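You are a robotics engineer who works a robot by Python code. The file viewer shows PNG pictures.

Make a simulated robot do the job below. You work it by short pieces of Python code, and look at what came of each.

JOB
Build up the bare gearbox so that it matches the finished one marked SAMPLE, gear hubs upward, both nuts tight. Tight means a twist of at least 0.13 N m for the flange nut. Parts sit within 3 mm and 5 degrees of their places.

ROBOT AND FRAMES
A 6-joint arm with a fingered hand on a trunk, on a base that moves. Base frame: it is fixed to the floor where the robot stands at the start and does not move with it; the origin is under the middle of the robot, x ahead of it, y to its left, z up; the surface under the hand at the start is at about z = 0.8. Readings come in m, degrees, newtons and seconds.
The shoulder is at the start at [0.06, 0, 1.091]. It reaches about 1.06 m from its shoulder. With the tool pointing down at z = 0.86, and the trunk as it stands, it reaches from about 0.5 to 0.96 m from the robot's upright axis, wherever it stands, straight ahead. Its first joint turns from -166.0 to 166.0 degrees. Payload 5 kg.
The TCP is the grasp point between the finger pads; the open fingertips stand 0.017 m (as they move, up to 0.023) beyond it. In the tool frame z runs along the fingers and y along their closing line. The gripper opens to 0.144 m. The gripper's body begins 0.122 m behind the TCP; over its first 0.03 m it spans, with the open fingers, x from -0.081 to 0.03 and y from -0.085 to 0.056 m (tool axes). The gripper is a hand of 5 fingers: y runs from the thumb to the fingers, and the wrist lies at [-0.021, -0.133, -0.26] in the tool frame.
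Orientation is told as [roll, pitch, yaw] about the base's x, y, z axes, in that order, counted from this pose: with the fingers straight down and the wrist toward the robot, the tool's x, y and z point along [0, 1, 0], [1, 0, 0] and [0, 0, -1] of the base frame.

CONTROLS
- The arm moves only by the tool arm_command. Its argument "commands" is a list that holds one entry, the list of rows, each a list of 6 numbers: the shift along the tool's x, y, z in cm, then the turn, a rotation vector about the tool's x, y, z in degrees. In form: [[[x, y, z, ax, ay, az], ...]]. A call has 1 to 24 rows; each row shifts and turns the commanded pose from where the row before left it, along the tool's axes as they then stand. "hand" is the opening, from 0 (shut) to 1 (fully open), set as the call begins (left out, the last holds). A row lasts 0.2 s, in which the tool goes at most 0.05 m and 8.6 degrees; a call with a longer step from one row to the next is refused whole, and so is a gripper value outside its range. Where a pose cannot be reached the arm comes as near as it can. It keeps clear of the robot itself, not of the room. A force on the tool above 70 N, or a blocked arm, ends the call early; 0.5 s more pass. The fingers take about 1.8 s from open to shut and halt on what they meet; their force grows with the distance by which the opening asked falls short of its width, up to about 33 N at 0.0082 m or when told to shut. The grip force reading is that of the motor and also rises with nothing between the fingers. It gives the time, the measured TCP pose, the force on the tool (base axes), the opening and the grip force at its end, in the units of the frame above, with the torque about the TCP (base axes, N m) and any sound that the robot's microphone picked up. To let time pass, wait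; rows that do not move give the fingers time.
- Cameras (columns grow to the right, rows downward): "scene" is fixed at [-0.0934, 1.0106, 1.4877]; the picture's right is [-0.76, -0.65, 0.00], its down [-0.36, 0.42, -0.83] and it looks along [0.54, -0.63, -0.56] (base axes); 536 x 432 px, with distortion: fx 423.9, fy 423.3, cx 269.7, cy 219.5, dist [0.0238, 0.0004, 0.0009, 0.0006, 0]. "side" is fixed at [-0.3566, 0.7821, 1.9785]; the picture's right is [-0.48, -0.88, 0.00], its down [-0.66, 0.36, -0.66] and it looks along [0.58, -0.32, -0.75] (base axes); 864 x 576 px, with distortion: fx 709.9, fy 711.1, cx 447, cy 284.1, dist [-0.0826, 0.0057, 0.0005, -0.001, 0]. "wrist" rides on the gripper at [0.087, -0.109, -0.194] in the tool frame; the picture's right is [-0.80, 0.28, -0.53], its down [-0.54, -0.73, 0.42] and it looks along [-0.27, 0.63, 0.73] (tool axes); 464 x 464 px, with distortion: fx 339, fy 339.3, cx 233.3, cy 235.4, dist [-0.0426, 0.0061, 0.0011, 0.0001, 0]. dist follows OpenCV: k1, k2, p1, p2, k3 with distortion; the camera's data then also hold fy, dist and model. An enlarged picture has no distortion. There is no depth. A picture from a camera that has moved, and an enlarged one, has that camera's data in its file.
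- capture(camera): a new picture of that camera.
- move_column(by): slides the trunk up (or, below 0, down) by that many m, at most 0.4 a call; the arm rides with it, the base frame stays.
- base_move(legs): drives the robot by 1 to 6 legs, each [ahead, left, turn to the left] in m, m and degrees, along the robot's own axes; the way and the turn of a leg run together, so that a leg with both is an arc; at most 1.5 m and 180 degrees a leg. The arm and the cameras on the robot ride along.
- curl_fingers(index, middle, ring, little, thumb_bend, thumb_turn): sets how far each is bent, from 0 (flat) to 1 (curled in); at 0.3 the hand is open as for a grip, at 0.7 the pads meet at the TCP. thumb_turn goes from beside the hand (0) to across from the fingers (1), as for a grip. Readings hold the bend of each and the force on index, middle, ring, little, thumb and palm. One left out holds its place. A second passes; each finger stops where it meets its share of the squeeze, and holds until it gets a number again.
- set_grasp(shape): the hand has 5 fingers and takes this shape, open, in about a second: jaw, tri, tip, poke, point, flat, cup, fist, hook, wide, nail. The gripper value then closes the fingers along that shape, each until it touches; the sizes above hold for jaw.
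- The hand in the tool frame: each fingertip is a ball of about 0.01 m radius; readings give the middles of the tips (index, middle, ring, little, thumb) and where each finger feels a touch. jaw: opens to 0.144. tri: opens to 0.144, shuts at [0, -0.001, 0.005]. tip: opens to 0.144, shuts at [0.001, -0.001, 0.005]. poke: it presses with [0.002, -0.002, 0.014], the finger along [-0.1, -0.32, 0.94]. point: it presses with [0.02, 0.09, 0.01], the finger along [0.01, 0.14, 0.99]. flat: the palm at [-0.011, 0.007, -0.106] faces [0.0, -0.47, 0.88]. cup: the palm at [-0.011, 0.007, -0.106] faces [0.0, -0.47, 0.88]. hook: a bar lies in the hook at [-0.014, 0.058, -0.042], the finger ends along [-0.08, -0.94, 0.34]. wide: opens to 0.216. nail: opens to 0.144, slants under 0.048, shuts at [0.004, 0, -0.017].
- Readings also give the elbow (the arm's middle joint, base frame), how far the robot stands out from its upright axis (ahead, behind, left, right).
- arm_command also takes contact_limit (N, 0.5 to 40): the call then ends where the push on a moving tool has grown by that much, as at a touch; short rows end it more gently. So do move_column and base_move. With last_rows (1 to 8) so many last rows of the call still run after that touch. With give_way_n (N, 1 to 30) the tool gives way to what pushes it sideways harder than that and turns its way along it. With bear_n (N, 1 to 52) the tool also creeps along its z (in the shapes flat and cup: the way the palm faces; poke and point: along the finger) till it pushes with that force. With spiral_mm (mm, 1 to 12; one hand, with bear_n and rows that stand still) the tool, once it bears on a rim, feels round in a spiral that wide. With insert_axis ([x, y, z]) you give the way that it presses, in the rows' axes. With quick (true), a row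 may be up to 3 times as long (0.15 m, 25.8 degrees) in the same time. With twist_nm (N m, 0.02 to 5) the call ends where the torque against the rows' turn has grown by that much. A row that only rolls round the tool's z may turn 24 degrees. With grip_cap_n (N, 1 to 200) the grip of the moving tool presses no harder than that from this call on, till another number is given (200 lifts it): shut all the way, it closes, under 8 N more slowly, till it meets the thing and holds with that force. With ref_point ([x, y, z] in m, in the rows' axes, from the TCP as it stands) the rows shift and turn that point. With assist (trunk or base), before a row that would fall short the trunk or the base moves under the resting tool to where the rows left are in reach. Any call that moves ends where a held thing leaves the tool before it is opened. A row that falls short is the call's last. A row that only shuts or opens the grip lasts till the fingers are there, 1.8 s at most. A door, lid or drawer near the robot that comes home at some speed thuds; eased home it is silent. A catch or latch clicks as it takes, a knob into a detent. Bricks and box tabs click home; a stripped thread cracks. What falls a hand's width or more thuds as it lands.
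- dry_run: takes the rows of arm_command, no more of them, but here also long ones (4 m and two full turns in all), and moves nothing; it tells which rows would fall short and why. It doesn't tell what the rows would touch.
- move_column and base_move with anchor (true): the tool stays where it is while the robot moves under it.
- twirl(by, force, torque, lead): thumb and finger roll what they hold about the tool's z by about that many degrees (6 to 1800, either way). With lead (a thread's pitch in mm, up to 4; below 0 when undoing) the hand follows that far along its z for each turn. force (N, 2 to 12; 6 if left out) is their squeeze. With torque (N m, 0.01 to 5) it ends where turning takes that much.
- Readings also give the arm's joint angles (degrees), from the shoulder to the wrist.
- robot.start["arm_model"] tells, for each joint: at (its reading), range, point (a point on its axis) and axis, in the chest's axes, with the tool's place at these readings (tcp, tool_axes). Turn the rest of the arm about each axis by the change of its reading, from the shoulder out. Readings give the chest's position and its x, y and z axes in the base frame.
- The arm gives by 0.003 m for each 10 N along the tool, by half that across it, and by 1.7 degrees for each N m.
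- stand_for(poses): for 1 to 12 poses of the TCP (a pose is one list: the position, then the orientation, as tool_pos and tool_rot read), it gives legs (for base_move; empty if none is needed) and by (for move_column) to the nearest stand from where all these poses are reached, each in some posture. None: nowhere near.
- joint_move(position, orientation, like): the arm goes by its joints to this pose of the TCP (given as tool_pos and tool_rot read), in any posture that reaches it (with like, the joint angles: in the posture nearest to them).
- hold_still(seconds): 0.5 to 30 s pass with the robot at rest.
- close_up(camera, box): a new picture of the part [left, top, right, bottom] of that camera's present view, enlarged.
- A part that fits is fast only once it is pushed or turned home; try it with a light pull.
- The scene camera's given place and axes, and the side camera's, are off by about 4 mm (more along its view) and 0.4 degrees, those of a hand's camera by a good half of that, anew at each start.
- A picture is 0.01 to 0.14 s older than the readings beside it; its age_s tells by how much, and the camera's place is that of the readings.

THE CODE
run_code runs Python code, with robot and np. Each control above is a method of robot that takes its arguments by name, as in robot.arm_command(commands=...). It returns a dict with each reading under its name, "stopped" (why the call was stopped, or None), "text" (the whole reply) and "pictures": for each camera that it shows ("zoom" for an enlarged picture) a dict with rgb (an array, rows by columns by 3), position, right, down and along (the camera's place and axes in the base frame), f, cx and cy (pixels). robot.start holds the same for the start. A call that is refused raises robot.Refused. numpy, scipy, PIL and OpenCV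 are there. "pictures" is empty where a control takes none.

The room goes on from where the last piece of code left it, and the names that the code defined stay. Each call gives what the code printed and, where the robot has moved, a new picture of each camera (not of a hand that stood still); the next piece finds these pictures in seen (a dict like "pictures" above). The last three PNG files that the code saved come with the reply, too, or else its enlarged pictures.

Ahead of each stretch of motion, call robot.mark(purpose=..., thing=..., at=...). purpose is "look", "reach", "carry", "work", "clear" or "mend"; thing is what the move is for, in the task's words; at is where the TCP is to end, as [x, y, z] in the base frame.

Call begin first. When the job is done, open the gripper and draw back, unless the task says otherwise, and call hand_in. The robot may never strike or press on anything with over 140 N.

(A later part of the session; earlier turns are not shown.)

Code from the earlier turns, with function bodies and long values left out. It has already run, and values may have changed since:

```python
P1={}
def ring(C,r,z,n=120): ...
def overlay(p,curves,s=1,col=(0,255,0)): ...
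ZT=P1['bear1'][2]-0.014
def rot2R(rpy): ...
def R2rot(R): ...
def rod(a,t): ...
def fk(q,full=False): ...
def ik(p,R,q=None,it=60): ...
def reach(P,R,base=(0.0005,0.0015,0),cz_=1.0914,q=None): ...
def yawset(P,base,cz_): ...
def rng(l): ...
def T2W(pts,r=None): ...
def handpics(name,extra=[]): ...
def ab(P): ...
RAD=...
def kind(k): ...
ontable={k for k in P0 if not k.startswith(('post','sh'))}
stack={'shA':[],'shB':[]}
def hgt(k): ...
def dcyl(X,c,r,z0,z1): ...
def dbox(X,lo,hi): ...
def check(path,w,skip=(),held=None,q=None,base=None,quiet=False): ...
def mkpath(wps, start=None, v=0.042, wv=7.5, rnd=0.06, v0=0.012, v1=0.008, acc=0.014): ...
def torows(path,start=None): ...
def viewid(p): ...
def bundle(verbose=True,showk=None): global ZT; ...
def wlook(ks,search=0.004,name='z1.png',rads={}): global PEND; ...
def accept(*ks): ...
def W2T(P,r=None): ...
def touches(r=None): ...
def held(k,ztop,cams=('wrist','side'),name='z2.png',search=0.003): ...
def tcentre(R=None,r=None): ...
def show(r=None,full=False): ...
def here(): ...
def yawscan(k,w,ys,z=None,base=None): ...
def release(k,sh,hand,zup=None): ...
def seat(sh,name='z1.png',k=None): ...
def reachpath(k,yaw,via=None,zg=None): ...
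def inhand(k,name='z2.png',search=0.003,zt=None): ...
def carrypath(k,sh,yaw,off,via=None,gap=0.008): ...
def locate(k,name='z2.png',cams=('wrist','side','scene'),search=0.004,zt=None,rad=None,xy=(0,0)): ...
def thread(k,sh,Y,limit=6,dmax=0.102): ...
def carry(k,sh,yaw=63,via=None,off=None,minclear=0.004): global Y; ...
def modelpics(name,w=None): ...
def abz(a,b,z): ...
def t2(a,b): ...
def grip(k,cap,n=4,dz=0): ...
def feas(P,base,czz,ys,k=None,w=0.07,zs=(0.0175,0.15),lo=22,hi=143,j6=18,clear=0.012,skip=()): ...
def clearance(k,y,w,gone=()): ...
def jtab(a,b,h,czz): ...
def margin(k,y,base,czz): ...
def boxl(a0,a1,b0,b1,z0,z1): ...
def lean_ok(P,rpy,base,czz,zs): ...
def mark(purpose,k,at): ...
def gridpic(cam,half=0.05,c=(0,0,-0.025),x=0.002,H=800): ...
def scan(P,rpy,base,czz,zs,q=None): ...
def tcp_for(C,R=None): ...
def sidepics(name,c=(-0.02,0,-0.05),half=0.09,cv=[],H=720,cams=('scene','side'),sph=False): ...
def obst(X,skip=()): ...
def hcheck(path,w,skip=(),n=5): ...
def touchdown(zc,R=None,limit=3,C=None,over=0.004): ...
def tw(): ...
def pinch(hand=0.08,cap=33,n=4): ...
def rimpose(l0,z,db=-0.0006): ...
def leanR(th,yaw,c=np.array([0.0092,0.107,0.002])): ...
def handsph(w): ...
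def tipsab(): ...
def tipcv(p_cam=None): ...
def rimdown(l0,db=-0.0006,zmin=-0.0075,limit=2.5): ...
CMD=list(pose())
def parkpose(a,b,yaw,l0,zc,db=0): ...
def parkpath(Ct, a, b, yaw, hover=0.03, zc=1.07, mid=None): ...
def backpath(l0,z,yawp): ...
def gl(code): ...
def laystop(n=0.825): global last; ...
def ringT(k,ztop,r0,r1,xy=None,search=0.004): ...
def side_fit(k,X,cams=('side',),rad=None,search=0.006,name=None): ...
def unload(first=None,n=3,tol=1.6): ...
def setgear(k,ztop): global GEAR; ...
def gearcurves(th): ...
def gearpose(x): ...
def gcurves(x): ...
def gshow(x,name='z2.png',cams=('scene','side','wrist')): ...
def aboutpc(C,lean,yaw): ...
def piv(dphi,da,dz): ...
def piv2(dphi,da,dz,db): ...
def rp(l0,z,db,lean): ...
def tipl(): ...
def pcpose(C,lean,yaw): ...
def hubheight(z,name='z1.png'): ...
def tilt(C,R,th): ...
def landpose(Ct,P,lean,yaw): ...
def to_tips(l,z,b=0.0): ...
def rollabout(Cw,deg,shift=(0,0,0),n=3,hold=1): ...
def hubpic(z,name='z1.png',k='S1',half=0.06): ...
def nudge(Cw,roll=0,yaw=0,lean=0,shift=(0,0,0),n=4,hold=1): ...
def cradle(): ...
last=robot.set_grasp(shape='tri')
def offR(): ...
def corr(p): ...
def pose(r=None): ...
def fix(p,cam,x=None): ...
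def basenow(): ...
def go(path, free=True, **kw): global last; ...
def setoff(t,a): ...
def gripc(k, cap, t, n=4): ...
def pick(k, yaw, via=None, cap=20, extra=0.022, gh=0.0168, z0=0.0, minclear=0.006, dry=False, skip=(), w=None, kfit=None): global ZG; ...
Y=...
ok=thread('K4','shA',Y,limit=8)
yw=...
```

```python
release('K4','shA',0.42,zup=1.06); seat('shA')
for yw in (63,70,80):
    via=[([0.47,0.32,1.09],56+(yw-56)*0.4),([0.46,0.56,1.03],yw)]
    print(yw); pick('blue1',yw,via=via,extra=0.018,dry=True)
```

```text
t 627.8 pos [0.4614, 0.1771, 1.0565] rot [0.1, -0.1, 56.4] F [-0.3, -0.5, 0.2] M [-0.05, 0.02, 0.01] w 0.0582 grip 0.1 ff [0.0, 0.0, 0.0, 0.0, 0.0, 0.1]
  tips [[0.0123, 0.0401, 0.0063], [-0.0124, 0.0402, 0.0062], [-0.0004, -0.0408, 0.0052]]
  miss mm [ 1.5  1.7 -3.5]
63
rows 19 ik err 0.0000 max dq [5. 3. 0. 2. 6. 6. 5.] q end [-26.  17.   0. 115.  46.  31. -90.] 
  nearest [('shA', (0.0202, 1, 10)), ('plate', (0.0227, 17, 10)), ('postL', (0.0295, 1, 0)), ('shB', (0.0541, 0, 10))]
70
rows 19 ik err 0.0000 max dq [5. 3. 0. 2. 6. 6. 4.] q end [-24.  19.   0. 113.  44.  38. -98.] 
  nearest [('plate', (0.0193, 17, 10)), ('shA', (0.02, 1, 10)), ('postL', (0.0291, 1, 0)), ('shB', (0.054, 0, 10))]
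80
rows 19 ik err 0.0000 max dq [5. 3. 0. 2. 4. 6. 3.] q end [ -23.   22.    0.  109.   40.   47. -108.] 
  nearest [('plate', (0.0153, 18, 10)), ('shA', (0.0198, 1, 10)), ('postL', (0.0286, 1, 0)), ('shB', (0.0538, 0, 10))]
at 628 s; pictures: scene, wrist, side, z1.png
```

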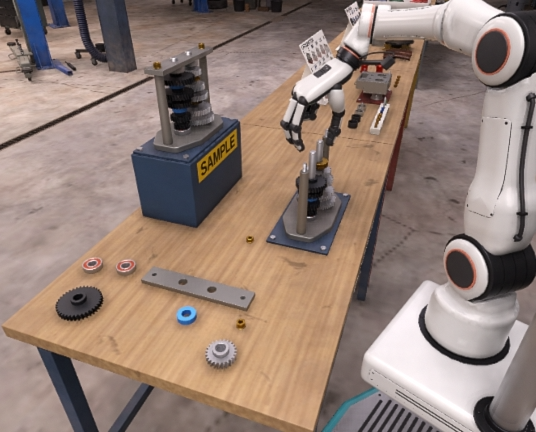

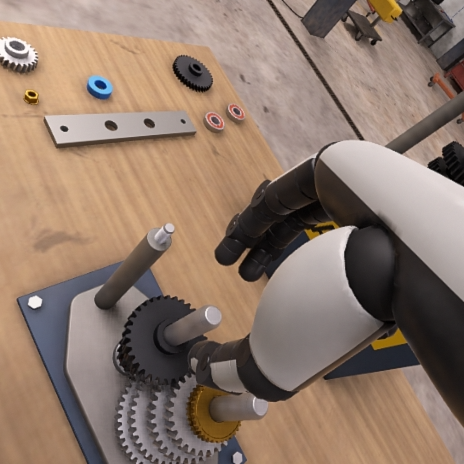

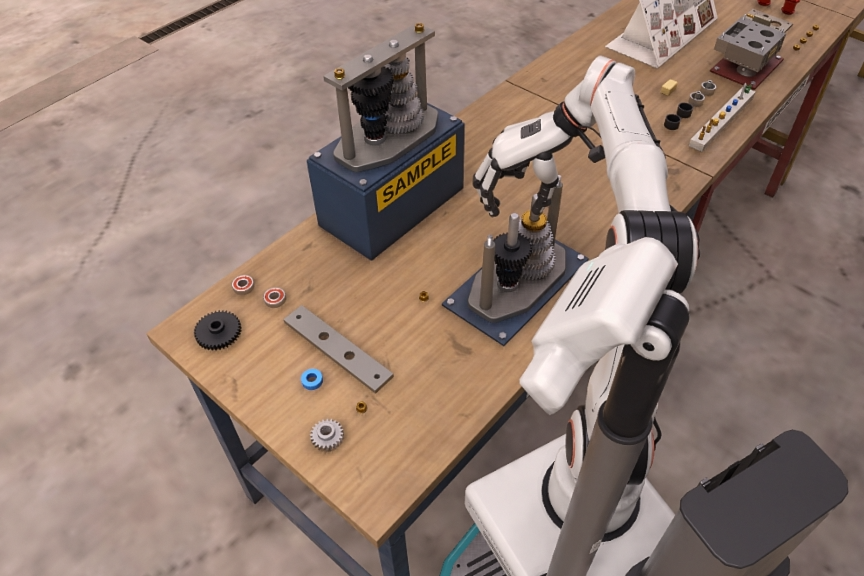

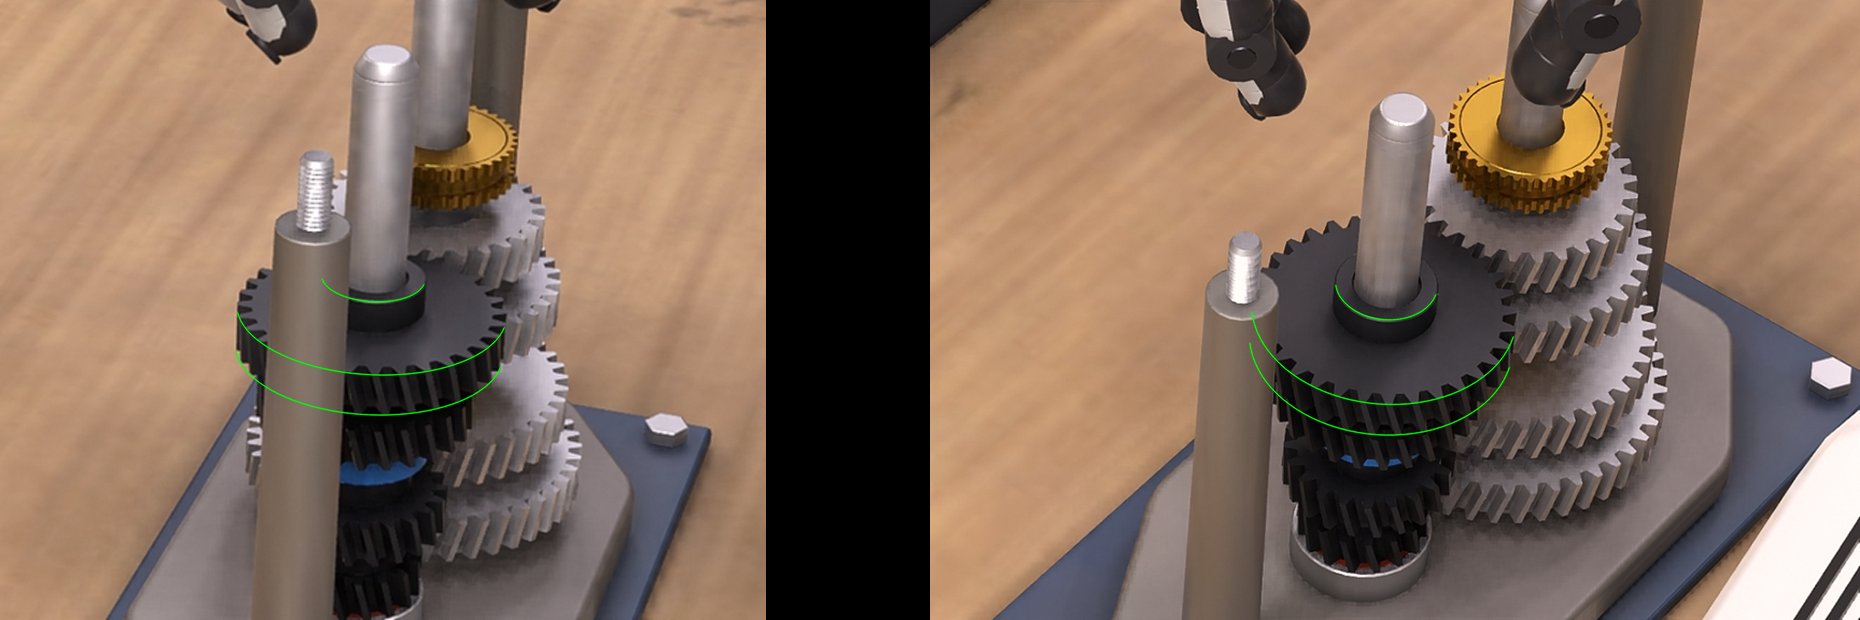

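```python
def gripc(k,cap,t,n=4,press=3.0):
    # close while shifting the hand onto the part's centre, nails standing on the table
    p,R=here(); d=R@np.array([t[0]+0.0008,t[1]+0.0003,0]); d[2]=0
    if np.linalg.norm(d)<0.0015: d*=0
    Fz=last['ft_force'][2]; tch=any(x is not None for x in (last.get('touch') or []))
    dz=-np.clip(press-Fz,-3,4)*0.0003-(0 if tch else 0.0006)
    e=p+d+[0,0,dz]; mark('reach',k,e)
    go([(e,R)]*n,free=False,hand=max(0,(2*RAD[kind(k)]-0.028)/0.144),grip_cap_n=cap); ontable.discard(k)
    return last['finger forces'][0]>3 and last['finger forces'][1]>3 and last['finger forces'][4]>6
yw=66
ok=pick('blue1',yw,via=[([0.47,0.32,1.09],56+(yw-56)*0.4),([0.46,0.56,1.03],yw)],cap=16,extra=0.018,gh=0.0165); print(ok)
if ok:
    p=here()[0]
    carry('blue1','shA',yaw=58,via=[([p[0],p[1],0.96],yw),([0.465,0.45,1.08],62)],off=np.array([-0.0008,0,0]),minclear=0.0005)
```

```text
rows 19 ik err 0.0000 max dq [5. 3. 0. 2. 6. 6. 5.] q end [-25.  18.   0. 114.  45.  34. -94.] 
  nearest [('shA', (0.0201, 1, 10)), ('plate', (0.0212, 17, 10)), ('postL', (0.0293, 1, 0)), ('shB', (0.0541, 0, 10))]
t 631.7 pos [0.455, 0.6386, 0.8187] rot [0.1, 0.3, 66.3] F [-1.1, 0.8, 2.2] M [0.08, -0.03, 0.04] w 0.058 grip 0.1 ff [1.1, 0.9, 0.0, 0.0, 0.1, 0.0]
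  tips [[0.0123, 0.0401, 0.0063], [-0.0124, 0.0402, 0.0062], [-0.0004, -0.0408, 0.0052]]
  >> touch: [[0.0172, 0.0421, 0.0176], [-0.0183, 0.0378, 0.0181], -, -, -]
  miss mm [1.5 1.6 2.1]
in tool mm [ 0.6 -3.2  4.1] [10.3, 20.9]
t 633.0 pos [0.4506, 0.6358, 0.8183] rot [-0.2, 0.3, 66.2] F [-1.1, -1.3, 2.8] M [-0.03, -0.02, 0.03] w 0.0301 grip 15.9 ff [7.0, 8.5, 0.0, 0.0, 17.3, 0.1]
  tips [[0.0113, 0.0242, 0.0058], [-0.0126, 0.0248, 0.0056], [-0.0002, -0.0292, 0.0043]]
  >> mean force: [-0.23, -0.46, 3.87]
  >> touch: [[0.0093, 0.0168, 0.0062], [-0.0113, 0.0179, 0.0068], -, -, [-0.0011, -0.0224, 0.0058]]
  miss mm [-1.3  0.1  0.8]
True
rows 20 ik err 0.0000 max dq [5. 3. 0. 3. 6. 5. 5.] q end [  31.    7.    0.   92.    7.   98. -125.] 
  nearest [('shA', (0.0045, 19, 43)), ('plate', (0.0273, 0, 10)), ('postL', (0.0333, 15, 35)), ('shB', (0.0444, 19, 10))]
t 637.3 pos [0.464, 0.1754, 1.0529] rot [0.0, -0.3, 58.3] F [0.1, 0.1, -1.9] M [0.01, 0.06, 0.02] w 0.0304 grip 15.7 ff [7.4, 8.4, 0.0, 0.0, 15.3, 0.0]
  >> touch: [[0.0103, 0.0159, 0.0048], [-0.0109, 0.0178, 0.006], -, -, [-0.0024, -0.0198, 0.0042]]
  miss mm [-0.3 -1.1 -2.3]
located [0.4663 0.173  1.0497] in tool mm [-2.   0.1  3.2] ['wrist', 'side', 'scene'] [0.2 0.  0.2]
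off shaft mm [ 0.9 -1.6 20.6]
at 637 s; pictures: scene, wrist, side, z2.png
```

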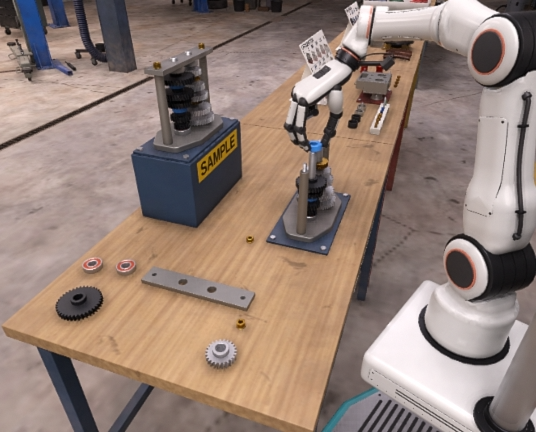

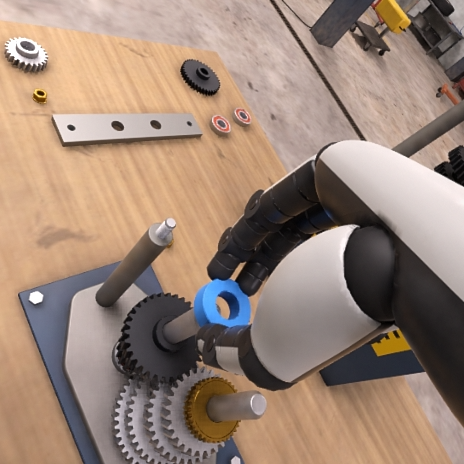

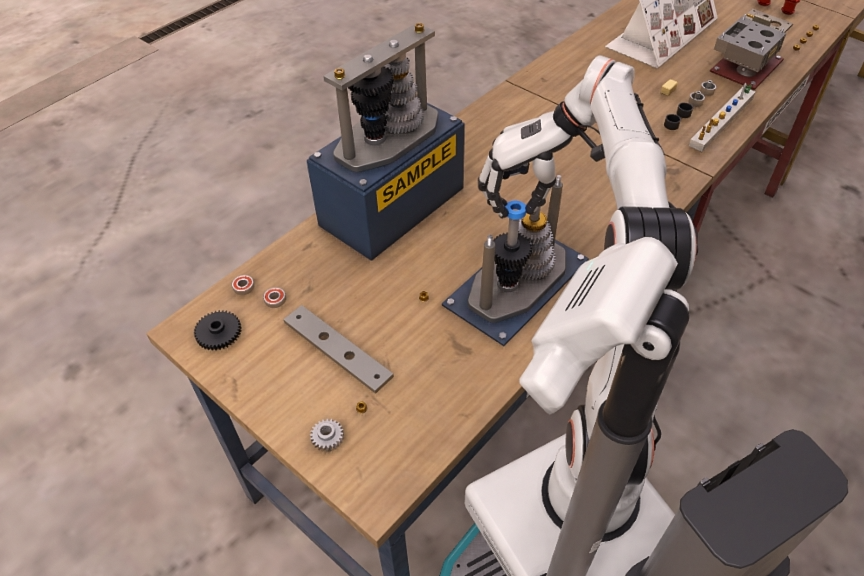

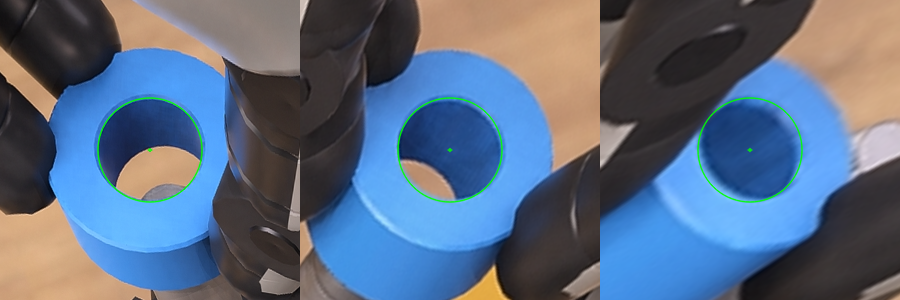

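```python
ok=thread('blue1','shA',Y,limit=8); print(ok)
if ok or last['tool_pos'][2]<0.977:
    release('blue1','shA',0.36,zup=1.06); seat('shA'); print(P1['S5'])
    for yw in (70,80,90):
        via=[([0.43,0.32,1.09],58+(yw-58)*0.4),([0.35,0.60,1.03],yw)]
        print(yw); pick('S5',yw,via=via,extra=0.018,dry=True)
```

```text
rows 8 ik err 0.0000 max dq [0. 1. 0. 2. 1. 2. 1.] q end [  31.   10.    0.  101.   14.   87. -127.] 
  nearest [('postL', (0.0216, 7, 1)), ('shB', (0.0221, 7, 17)), ('on_S4', (0.0243, 7, 10)), ('on_brass1', (0.0265, 7, 10))]
t 641.0 pos [0.4633, 0.1774, 0.9717] rot [-0.1, -0.2, 58.3] F [2.3, -0.6, -0.3] M [-0.01, -0.05, 0.02] w 0.0304 grip 16.3 ff [7.0, 9.4, 0.0, 0.1, 15.4, 0.0]
  >> touch: [[0.0102, 0.0155, 0.0047], [-0.0111, 0.018, 0.0055], -, -, [-0.0025, -0.0204, 0.0039]]
  miss mm [ 0.  -0.2 -1.8]
left to slide mm -0.8
True
t 644.0 pos [0.4624, 0.1765, 1.0585] rot [-0.1, -0.2, 58.3] F [-0.5, 0.7, 0.7] M [0.0, -0.02, 0.0] w 0.0508 grip 0.1 ff [0.0, 0.1, 0.1, 0.1, 0.0, 0.0]
  tips [[0.0124, 0.0355, 0.0062], [-0.0131, 0.0361, 0.0051], [0.0005, -0.0378, 0.0044]]
  miss mm [-0.9 -1.1 -1.5]
[0.32745651 0.65812147 0.82512695]
70
rows 20 ik err 0.0000 max dq [6. 4. 0. 3. 8. 7. 7.] q end [-35.   6.   0. 131.  54.  27. -95.] 
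  nearest [('postL', (0.0286, 1, 0)), ('shA', (0.029, 1, 10)), ('nut1', (0.0322, 18, 10)), ('shB', (0.0536, 0, 10))]
80
rows 20 ik err 0.0000 max dq [6. 3. 0. 3. 7. 7. 6.] q end [ -33.    8.    0.  128.   50.   36. -105.] 
  nearest [('nut1', (0.0245, 18, 10)), ('postL', (0.0281, 1, 0)), ('shA', (0.0286, 1, 10)), ('shB', (0.0534, 0, 10))]
90
rows 20 ik err 0.0000 max dq [5. 3. 0. 3. 5. 6. 4.] q end [ -31.   11.    0.  124.   44.   45. -114.] 
  nearest [('nut1', (0.0182, 19, 10)), ('postL', (0.0277, 1, 0)), ('shA', (0.0283, 1, 10)), ('shB', (0.0532, 0, 10))]
at 644 s; pictures: scene, wrist, side, z1.png
```

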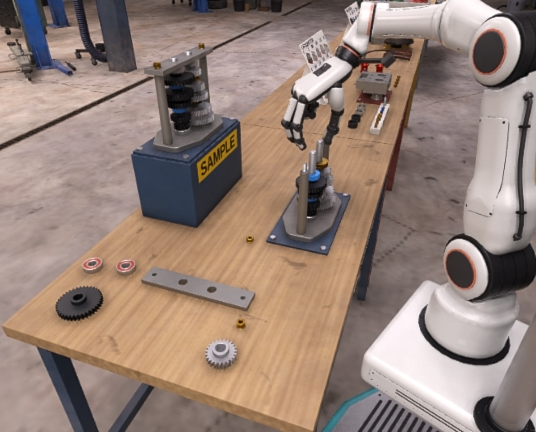

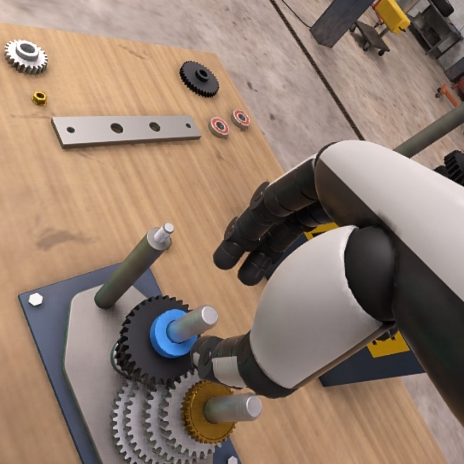

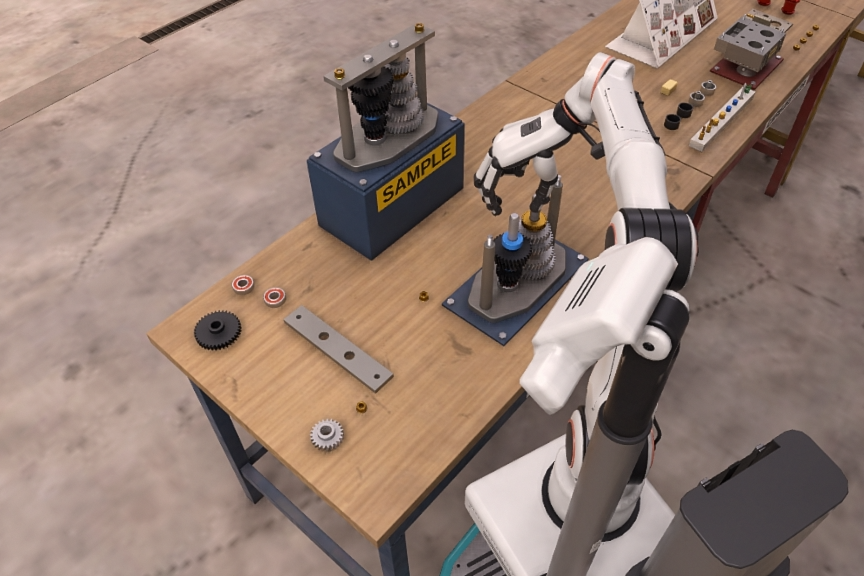

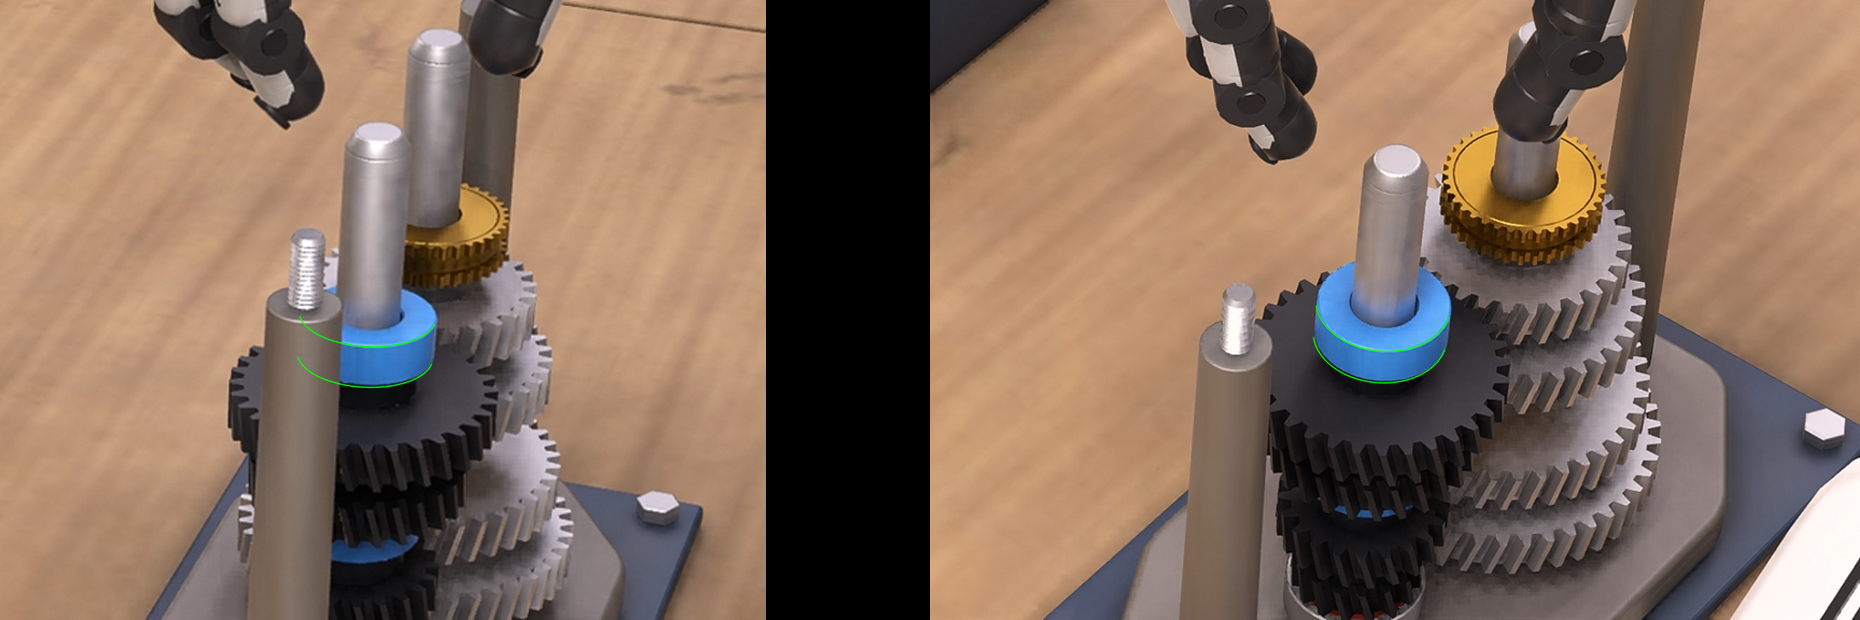

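```python
yw=77
ok=pick('S5',yw,via=[([0.43,0.32,1.09],58+(yw-58)*0.4),([0.35,0.60,1.03],yw)],cap=22,extra=0.018,gh=0.0165); print(ok)
if ok:
    p=here()[0]
    carry('S5','shB',yaw=63,via=[([p[0],p[1],0.96],yw),([0.40,0.44,1.085],72)],off=np.array([-0.001,0,0]),minclear=0.002)
```

```text
rows 20 ik err 0.0000 max dq [6. 3. 0. 3. 7. 7. 6.] q end [ -34.    7.    0.  129.   51.   33. -102.] 
  nearest [('nut1', (0.0267, 18, 10)), ('postL', (0.0283, 1, 0)), ('shA', (0.0287, 1, 10)), ('shB', (0.0535, 0, 10))]
t 648.1 pos [0.3247, 0.6603, 0.8168] rot [0.1, -0.1, 77.1] F [-0.8, 0.6, 2.6] M [-0.08, 0.09, 0.02] w 0.0803 grip 0.1 ff [0.4, 0.5, 0.0, 0.1, 2.3, 0.0]
  tips [[0.012, 0.0502, 0.0055], [-0.0129, 0.0499, 0.0051], [0.0003, -0.0504, 0.0046]]
  >> touch: [[0.018, 0.0526, 0.0167], [-0.0192, 0.0485, 0.0171], -, -, [0.0049, -0.0571, 0.0166]]
  miss mm [0.2 1.5 0.2]
in tool mm [-1.2 -1.7 -8.4] [10.3, 16.3]
t 649.4 pos [0.3245, 0.6604, 0.8168] rot [0.0, 0.0, 77.1] F [-0.7, -0.7, 4.5] M [-0.13, 0.07, 0.03] w 0.046 grip 22.0 ff [11.7, 9.4, 0.1, 0.2, 22.1, 0.0]
  tips [[0.0123, 0.0302, 0.0063], [-0.0118, 0.0325, 0.0056], [-0.0007, -0.0385, 0.0042]]
  >> mean force: [0.01, -0.46, 5.62]
  >> touch: [[0.0116, 0.0254, 0.008], [-0.0108, 0.0232, 0.0046], -, -, [-0.0011, -0.032, 0.0076]]
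  miss mm [-0.1  1.   0.2]
True
rows 22 ik err 0.0000 max dq [6. 5. 0. 6. 7. 6. 6.] q end [  35.   20.    0.   77.    1.  110. -136.] 
  nearest [('shB', (0.0086, 21, 43)), ('shA', (0.0259, 21, 0)), ('nut1', (0.0322, 0, 10)), ('postL', (0.0323, 15, 50))]
t 654.3 pos [0.4898, 0.1059, 1.0541] rot [-0.1, 0.0, 63.5] F [0.1, 0.6, -2.6] M [-0.01, -0.05, -0.01] w 0.0448 grip 22.0 ff [10.0, 11.3, 0.1, 0.0, 20.1, 0.1]
  >> touch: [[0.0099, 0.0225, 0.0045], [-0.0108, 0.0238, 0.0057], -, -, [-0.0021, -0.0294, 0.0041]]
  miss mm [-0.7 -0.4  0.4]
located [0.4918 0.1024 1.0614] in tool mm [-2.5 -1.  -7.3] ['wrist', 'side', 'scene'] [0.2 0.1 0.3]
off shaft mm [ 0.2 -1.9 32.3]
at 654 s; pictures: scene, wrist, side, z2.png
```

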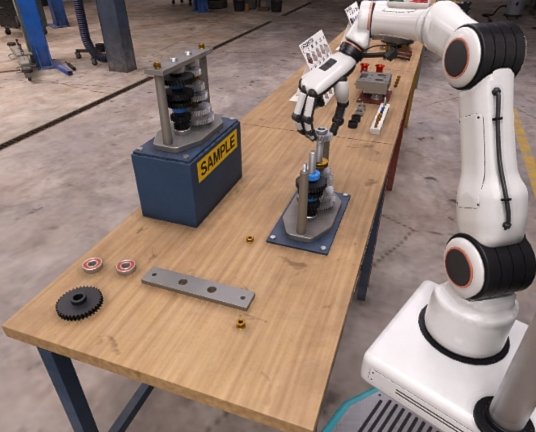

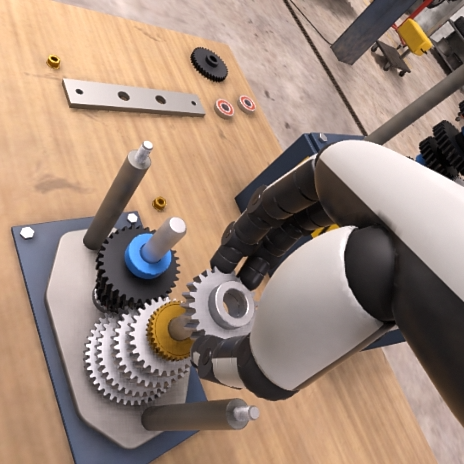

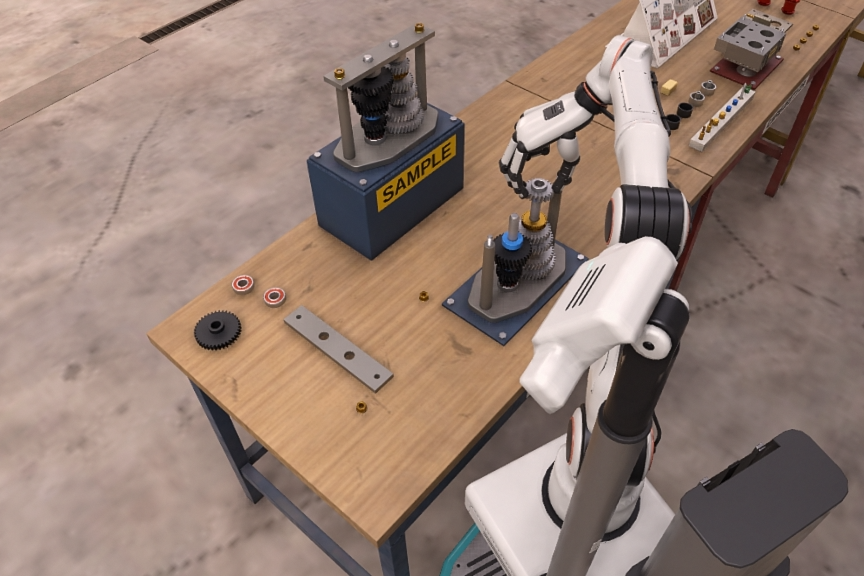

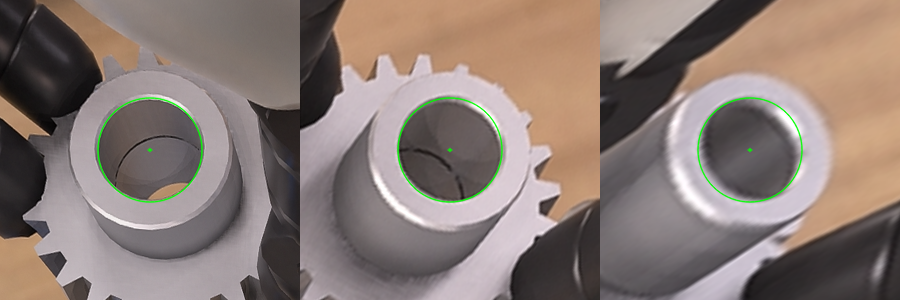

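```python
ok=thread('S5','shB',Y,limit=8); print(ok)
if ok or last['tool_pos'][2]<0.99:
    release('S5','shB',0.45,zup=1.062); seat('shB'); print(P1['K5'])
    for yw in (45,55,63,70):
        via=[([0.53,0.30,1.09],63),([0.62,0.63,1.03],yw)]
        print(yw); pick('K5',yw,via=via,extra=0.016,dry=True)
```

```text
rows 7 ik err 0.0000 max dq [0. 0. 0. 2. 1. 2. 0.] q end [  35.   20.    0.   85.    6.   99. -136.] 
  nearest [('on_blue1', (0.0119, 6, 0)), ('shA', (0.0158, 6, 2)), ('on_K4', (0.0244, 6, 0)), ('postR', (0.0355, 6, 11))]
t 657.6 pos [0.4912, 0.1072, 0.9849] rot [0.0, 0.0, 63.5] F [-1.1, -0.6, -2.5] M [0.01, 0.01, -0.03] w 0.0442 grip 22.3 ff [10.2, 12.5, 0.0, 0.1, 21.5, 0.0]
  >> touch: [[0.0096, 0.0225, 0.006], [-0.0108, 0.0243, 0.0061], -, -, [-0.0008, -0.0303, 0.0041]]
  miss mm [ 1.2 -0.9 -1.7]
left to slide mm -0.7
True
t 660.3 pos [0.4924, 0.1086, 1.0615] rot [-0.1, 0.0, 63.5] F [-0.8, -0.6, -0.4] M [-0.01, 0.02, 0.05] w 0.0639 grip 0.0 ff [0.0, 0.1, 0.0, 0.1, 0.0, 0.0]
  tips [[0.0135, 0.0422, 0.0063], [-0.0116, 0.0424, 0.0064], [-0.0001, -0.0437, 0.004]]
  miss mm [ 2.4  0.5 -0.5]
[0.66694753 0.7628223  0.82519206]
45
rows 23 ik err 0.0000 max dq [5. 5. 0. 5. 2. 6. 8.] q end [-30.  51.   0.  61.   6.  39. -36.] 
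  nearest [('shB', (0.0264, 2, 10)), ('shA', (0.0332, 3, 10)), ('postR', (0.0509, 0, 10)), ('on_S5', (0.0577, 1, 10))]
55
rows 23 ik err 0.0000 max dq [5. 5. 0. 5. 3. 5. 6.] q end [-29.  53.   0.  57.  13.  45. -54.] 
  nearest [('shB', (0.0264, 2, 10)), ('shA', (0.0332, 3, 10)), ('postR', (0.0509, 0, 10)), ('on_S5', (0.0577, 1, 10))]
63
rows 23 ik err 0.0000 max dq [5. 6. 0. 5. 3. 5. 5.] q end [-28.  56.   0.  52.  16.  52. -66.] 
  nearest [('shB', (0.0264, 2, 10)), ('shA', (0.0332, 3, 10)), ('postR', (0.0509, 0, 10)), ('on_S5', (0.0577, 1, 10))]
70
rows 23 ik err 0.0000 max dq [5. 6. 0. 6. 3. 5. 5.] q end [-27.  59.   0.  46.  16.  60. -75.] 
  nearest [('shB', (0.0264, 2, 10)), ('shA', (0.0332, 3, 10)), ('postR', (0.0509, 0, 10)), ('bear2', (0.0537, 22, 10))]
at 660 s; pictures: scene, wrist, side, z1.png
```

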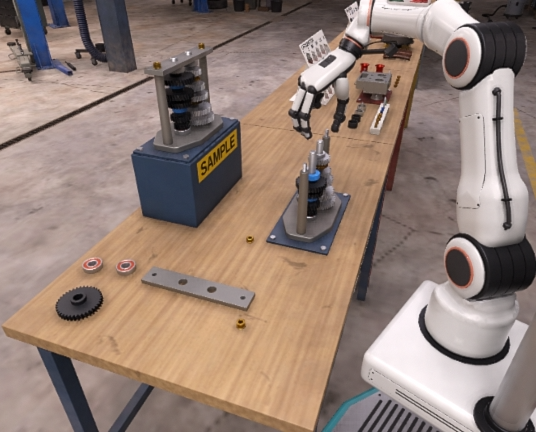

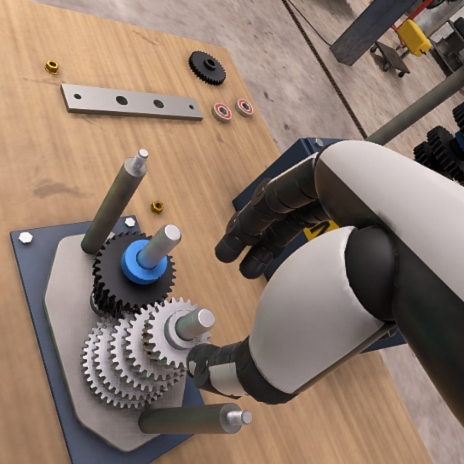

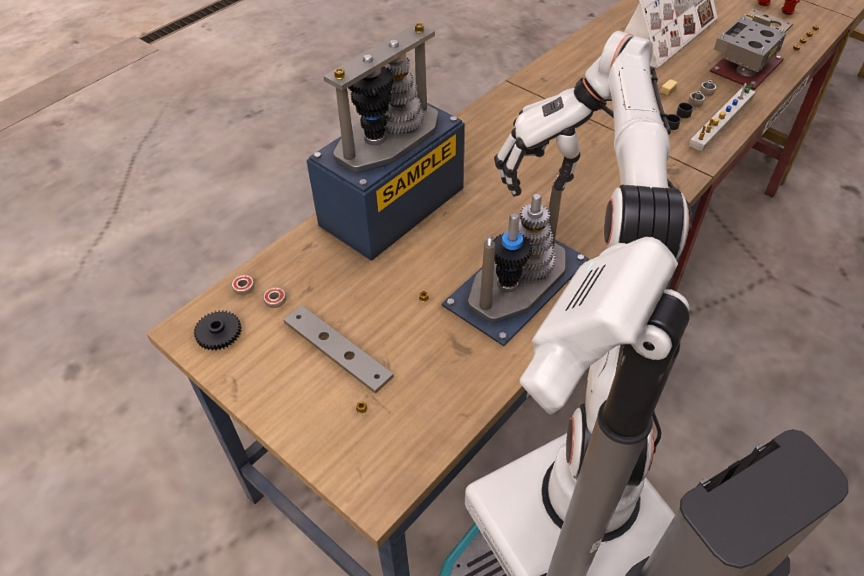

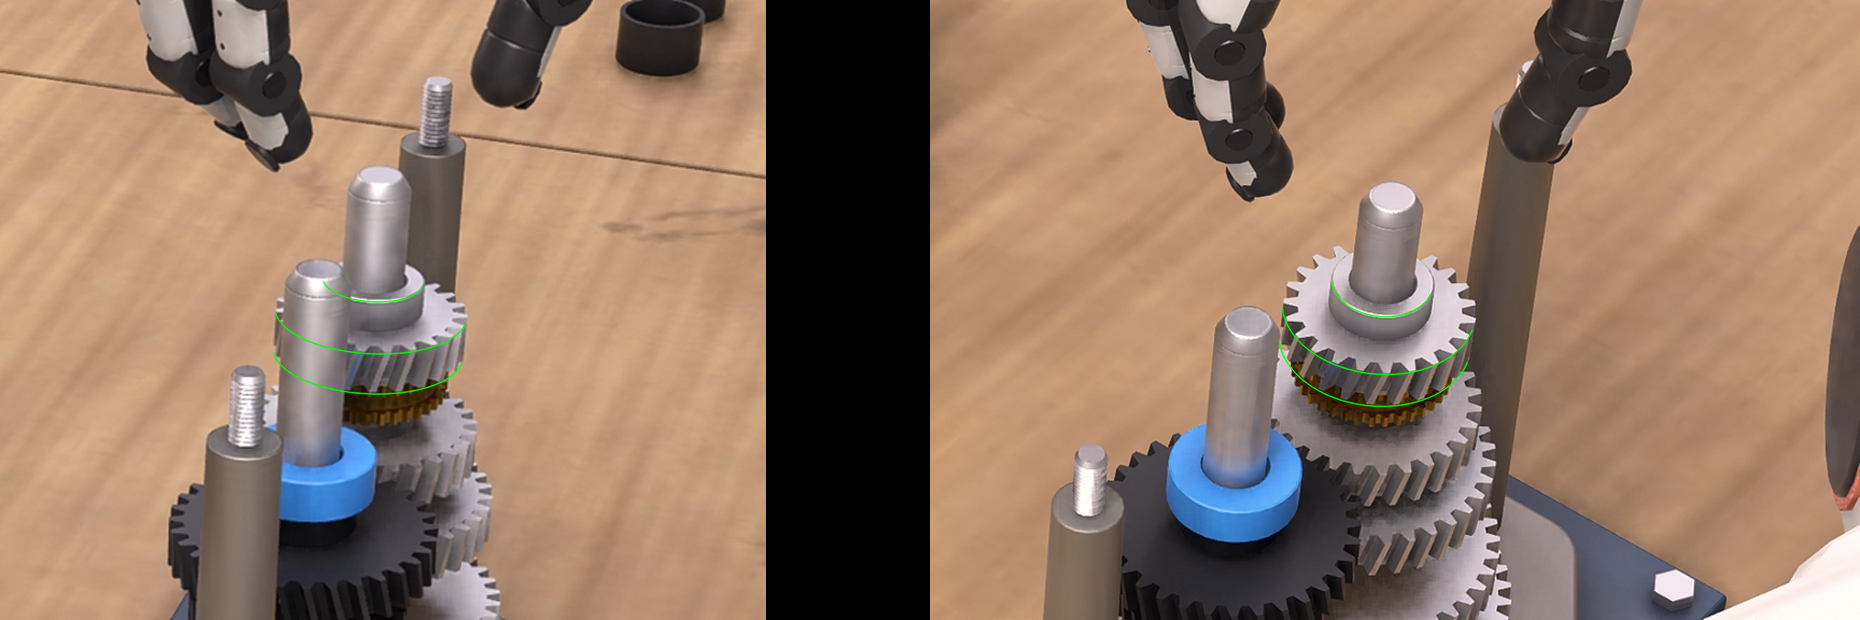

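```python
yw=56; k='K5'; w=2*RAD[k]+0.016
path=reachpath(k,yw,[([0.53,0.30,1.09],63),([0.62,0.63,1.03],yw)],zg=ZT+0.0162); e,near,q=check(path,w,skip=(k,))
mark('reach',k,path[-1][0]); go(path,hand=w/0.144); ZG=0.5*(CMD[0][2]+last['tool_pos'][2])
t=inhand(k,None,search=0.006)
if np.hypot(*t[:2])<0.007:
    print(gripc(k,30,t,press=5.0)); print(last['touch']); inhand(k,'z1.png')
```

```text
rows 23 ik err 0.0000 max dq [5. 5. 0. 5. 3. 5. 6.] q end [-29.  54.   0.  56.  14.  46. -55.] 
  nearest [('shB', (0.0264, 2, 10)), ('shA', (0.0332, 3, 10)), ('postR', (0.0509, 0, 10)), ('on_S5', (0.0577, 1, 10))]
t 665.2 pos [0.6647, 0.7658, 0.8169] rot [0.0, -0.3, 56.3] F [-0.5, 0.5, 4.3] M [0.14, -0.25, 0.06] w 0.1138 grip 0.1 ff [0.0, 4.1, 0.1, 0.0, 0.0, 0.1]
  tips [[0.0126, 0.0665, 0.0058], [-0.0121, 0.0659, 0.0061], [0.0003, -0.0683, 0.0043]]
  >> touch: [-, [-0.017, 0.066, 0.0175], -, -, -]
  miss mm [1.2 0.5 0.6]
in tool mm [ 0.5 -3.1 -8.4] [10.3, 16.5]
t 666.5 pos [0.6612, 0.764, 0.8169] rot [0.0, -0.2, 56.3] F [-0.8, -0.8, 4.2] M [0.07, -0.01, 0.02] w 0.0815 grip 30.4 ff [13.6, 13.4, 0.1, 0.0, 26.5, 0.1]
  tips [[0.0119, 0.0509, 0.0058], [-0.0125, 0.0518, 0.0054], [0.0001, -0.0519, 0.004]]
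  >> mean force: [0.6, 0.44, 4.55]
  >> touch: [[0.0122, 0.0457, 0.008], [-0.0125, 0.0451, 0.0062], -, -, [0.0004, -0.0461, 0.006]]
  miss mm [-0.1  0.2  0.6]
True
[[0.0122, 0.0457, 0.008], [-0.0125, 0.0451, 0.0062], None, None, [0.0004, -0.0461, 0.006]]
in tool mm [-1.3 -1.5 -8.4] [10.3, 16.3]
at 666 s; pictures: scene, wrist, side, z1.png
```

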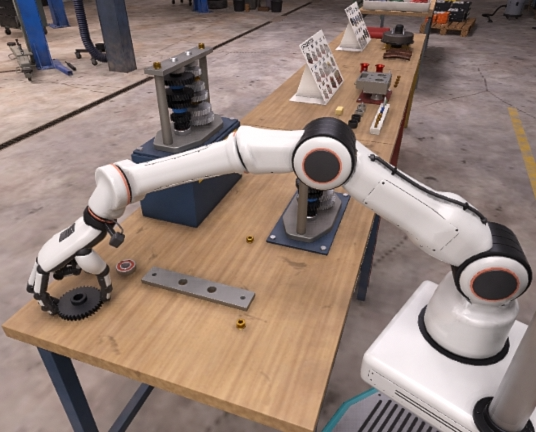

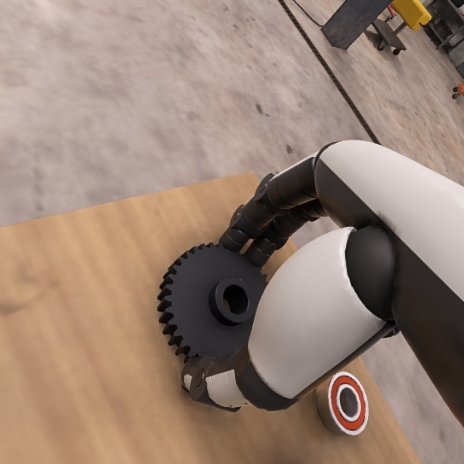

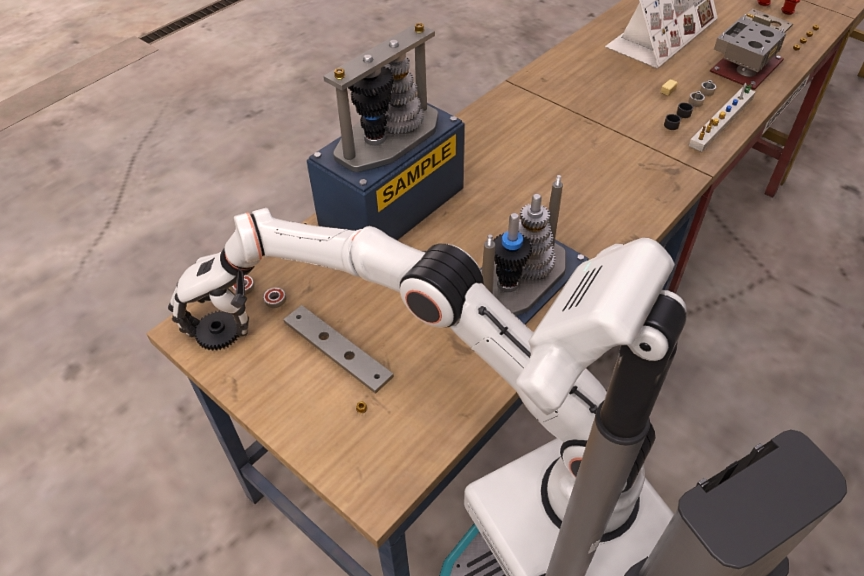

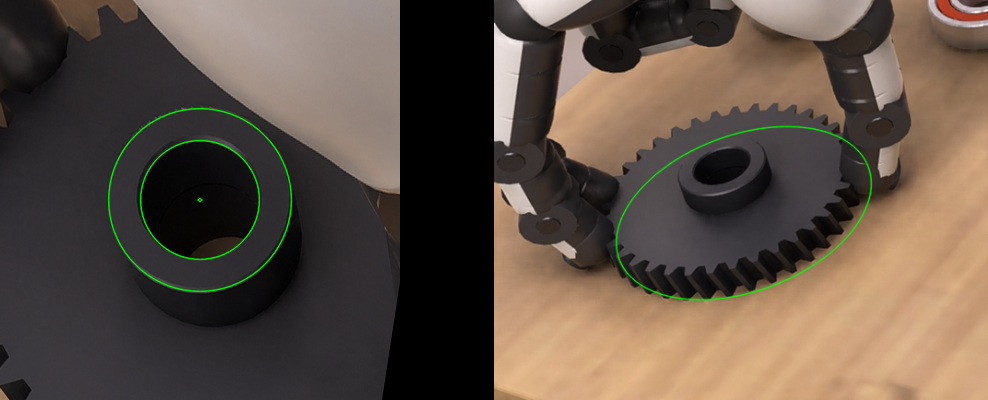

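```python
p,R=here(); mark('carry','K5',P1['shA']+[0,0,0.025])
go([(p+[0,0,d],R) for d in (0.004,0.012,0.022,0.03)]); t2=inhand('K5',None); print(t,t2)
tz=[last['touch'][i][2] for i in (0,1,4)]; print(tz)
if tz[2]<0.0052 and np.hypot(t2[0]+0.0013,t2[1]+0.0015)<0.002:
    carry('K5','shA',yaw=56,via=[([p[0]-0.01,p[1]-0.02,0.94],yw),([0.56,0.50,1.085],56)],off=np.array([-0.0013,-0.0008,0]),minclear=0.002)
```

```text
t 668.3 pos [0.6622, 0.7624, 0.8448] rot [0.2, 0.2, 56.3] F [0.0, -0.4, -7.0] M [0.03, -0.01, 0.0] w 0.0793 grip 30.0 ff [13.0, 15.0, 0.0, 0.0, 28.5, 0.1]
  >> touch: [[0.0105, 0.0434, 0.0061], [-0.0117, 0.0429, 0.0052], -, -, [-0.001, -0.0454, 0.0036]]
  miss mm [ 0.9 -1.5 -1.5]
in tool mm [-1.4 -0.  -8.4] [10.3, 11.1, 16.3]
[ 0.0005152  -0.00309954 -0.00840818] [-1.35174560e-03 -3.16058565e-05 -8.39656362e-03]
[0.0061, 0.0052, 0.0036]
rows 22 ik err 0.0000 max dq [5. 5. 0. 6. 1. 4. 6.] q end [  31.    6.    0.   94.    8.   96. -123.] 
  nearest [('shB', (0.0205, 21, 45)), ('shA', (0.0236, 21, 44)), ('postL', (0.024, 21, 37)), ('on_S5', (0.0429, 21, 45))]
t 673.6 pos [0.4636, 0.178, 1.0547] rot [0.2, 0.2, 56.3] F [-0.2, -0.8, -7.3] M [0.0, -0.01, 0.0] w 0.0785 grip 29.8 ff [14.6, 15.8, 0.0, 0.1, 29.0, 0.0]
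  >> touch: [[0.0109, 0.0432, 0.0058], [-0.011, 0.0441, 0.0064], -, -, [-0.0011, -0.0451, 0.005]]
  miss mm [-0.7  0.6  1. ]
located [0.4653 0.1753 1.0623] in tool mm [-1.7 -0.4 -7.6] ['wrist', 'side', 'scene'] [0.6 0.2 0.2]
off shaft mm [-0.2  0.7 33.2]
at 674 s; pictures: scene, wrist, side, z2.png
```

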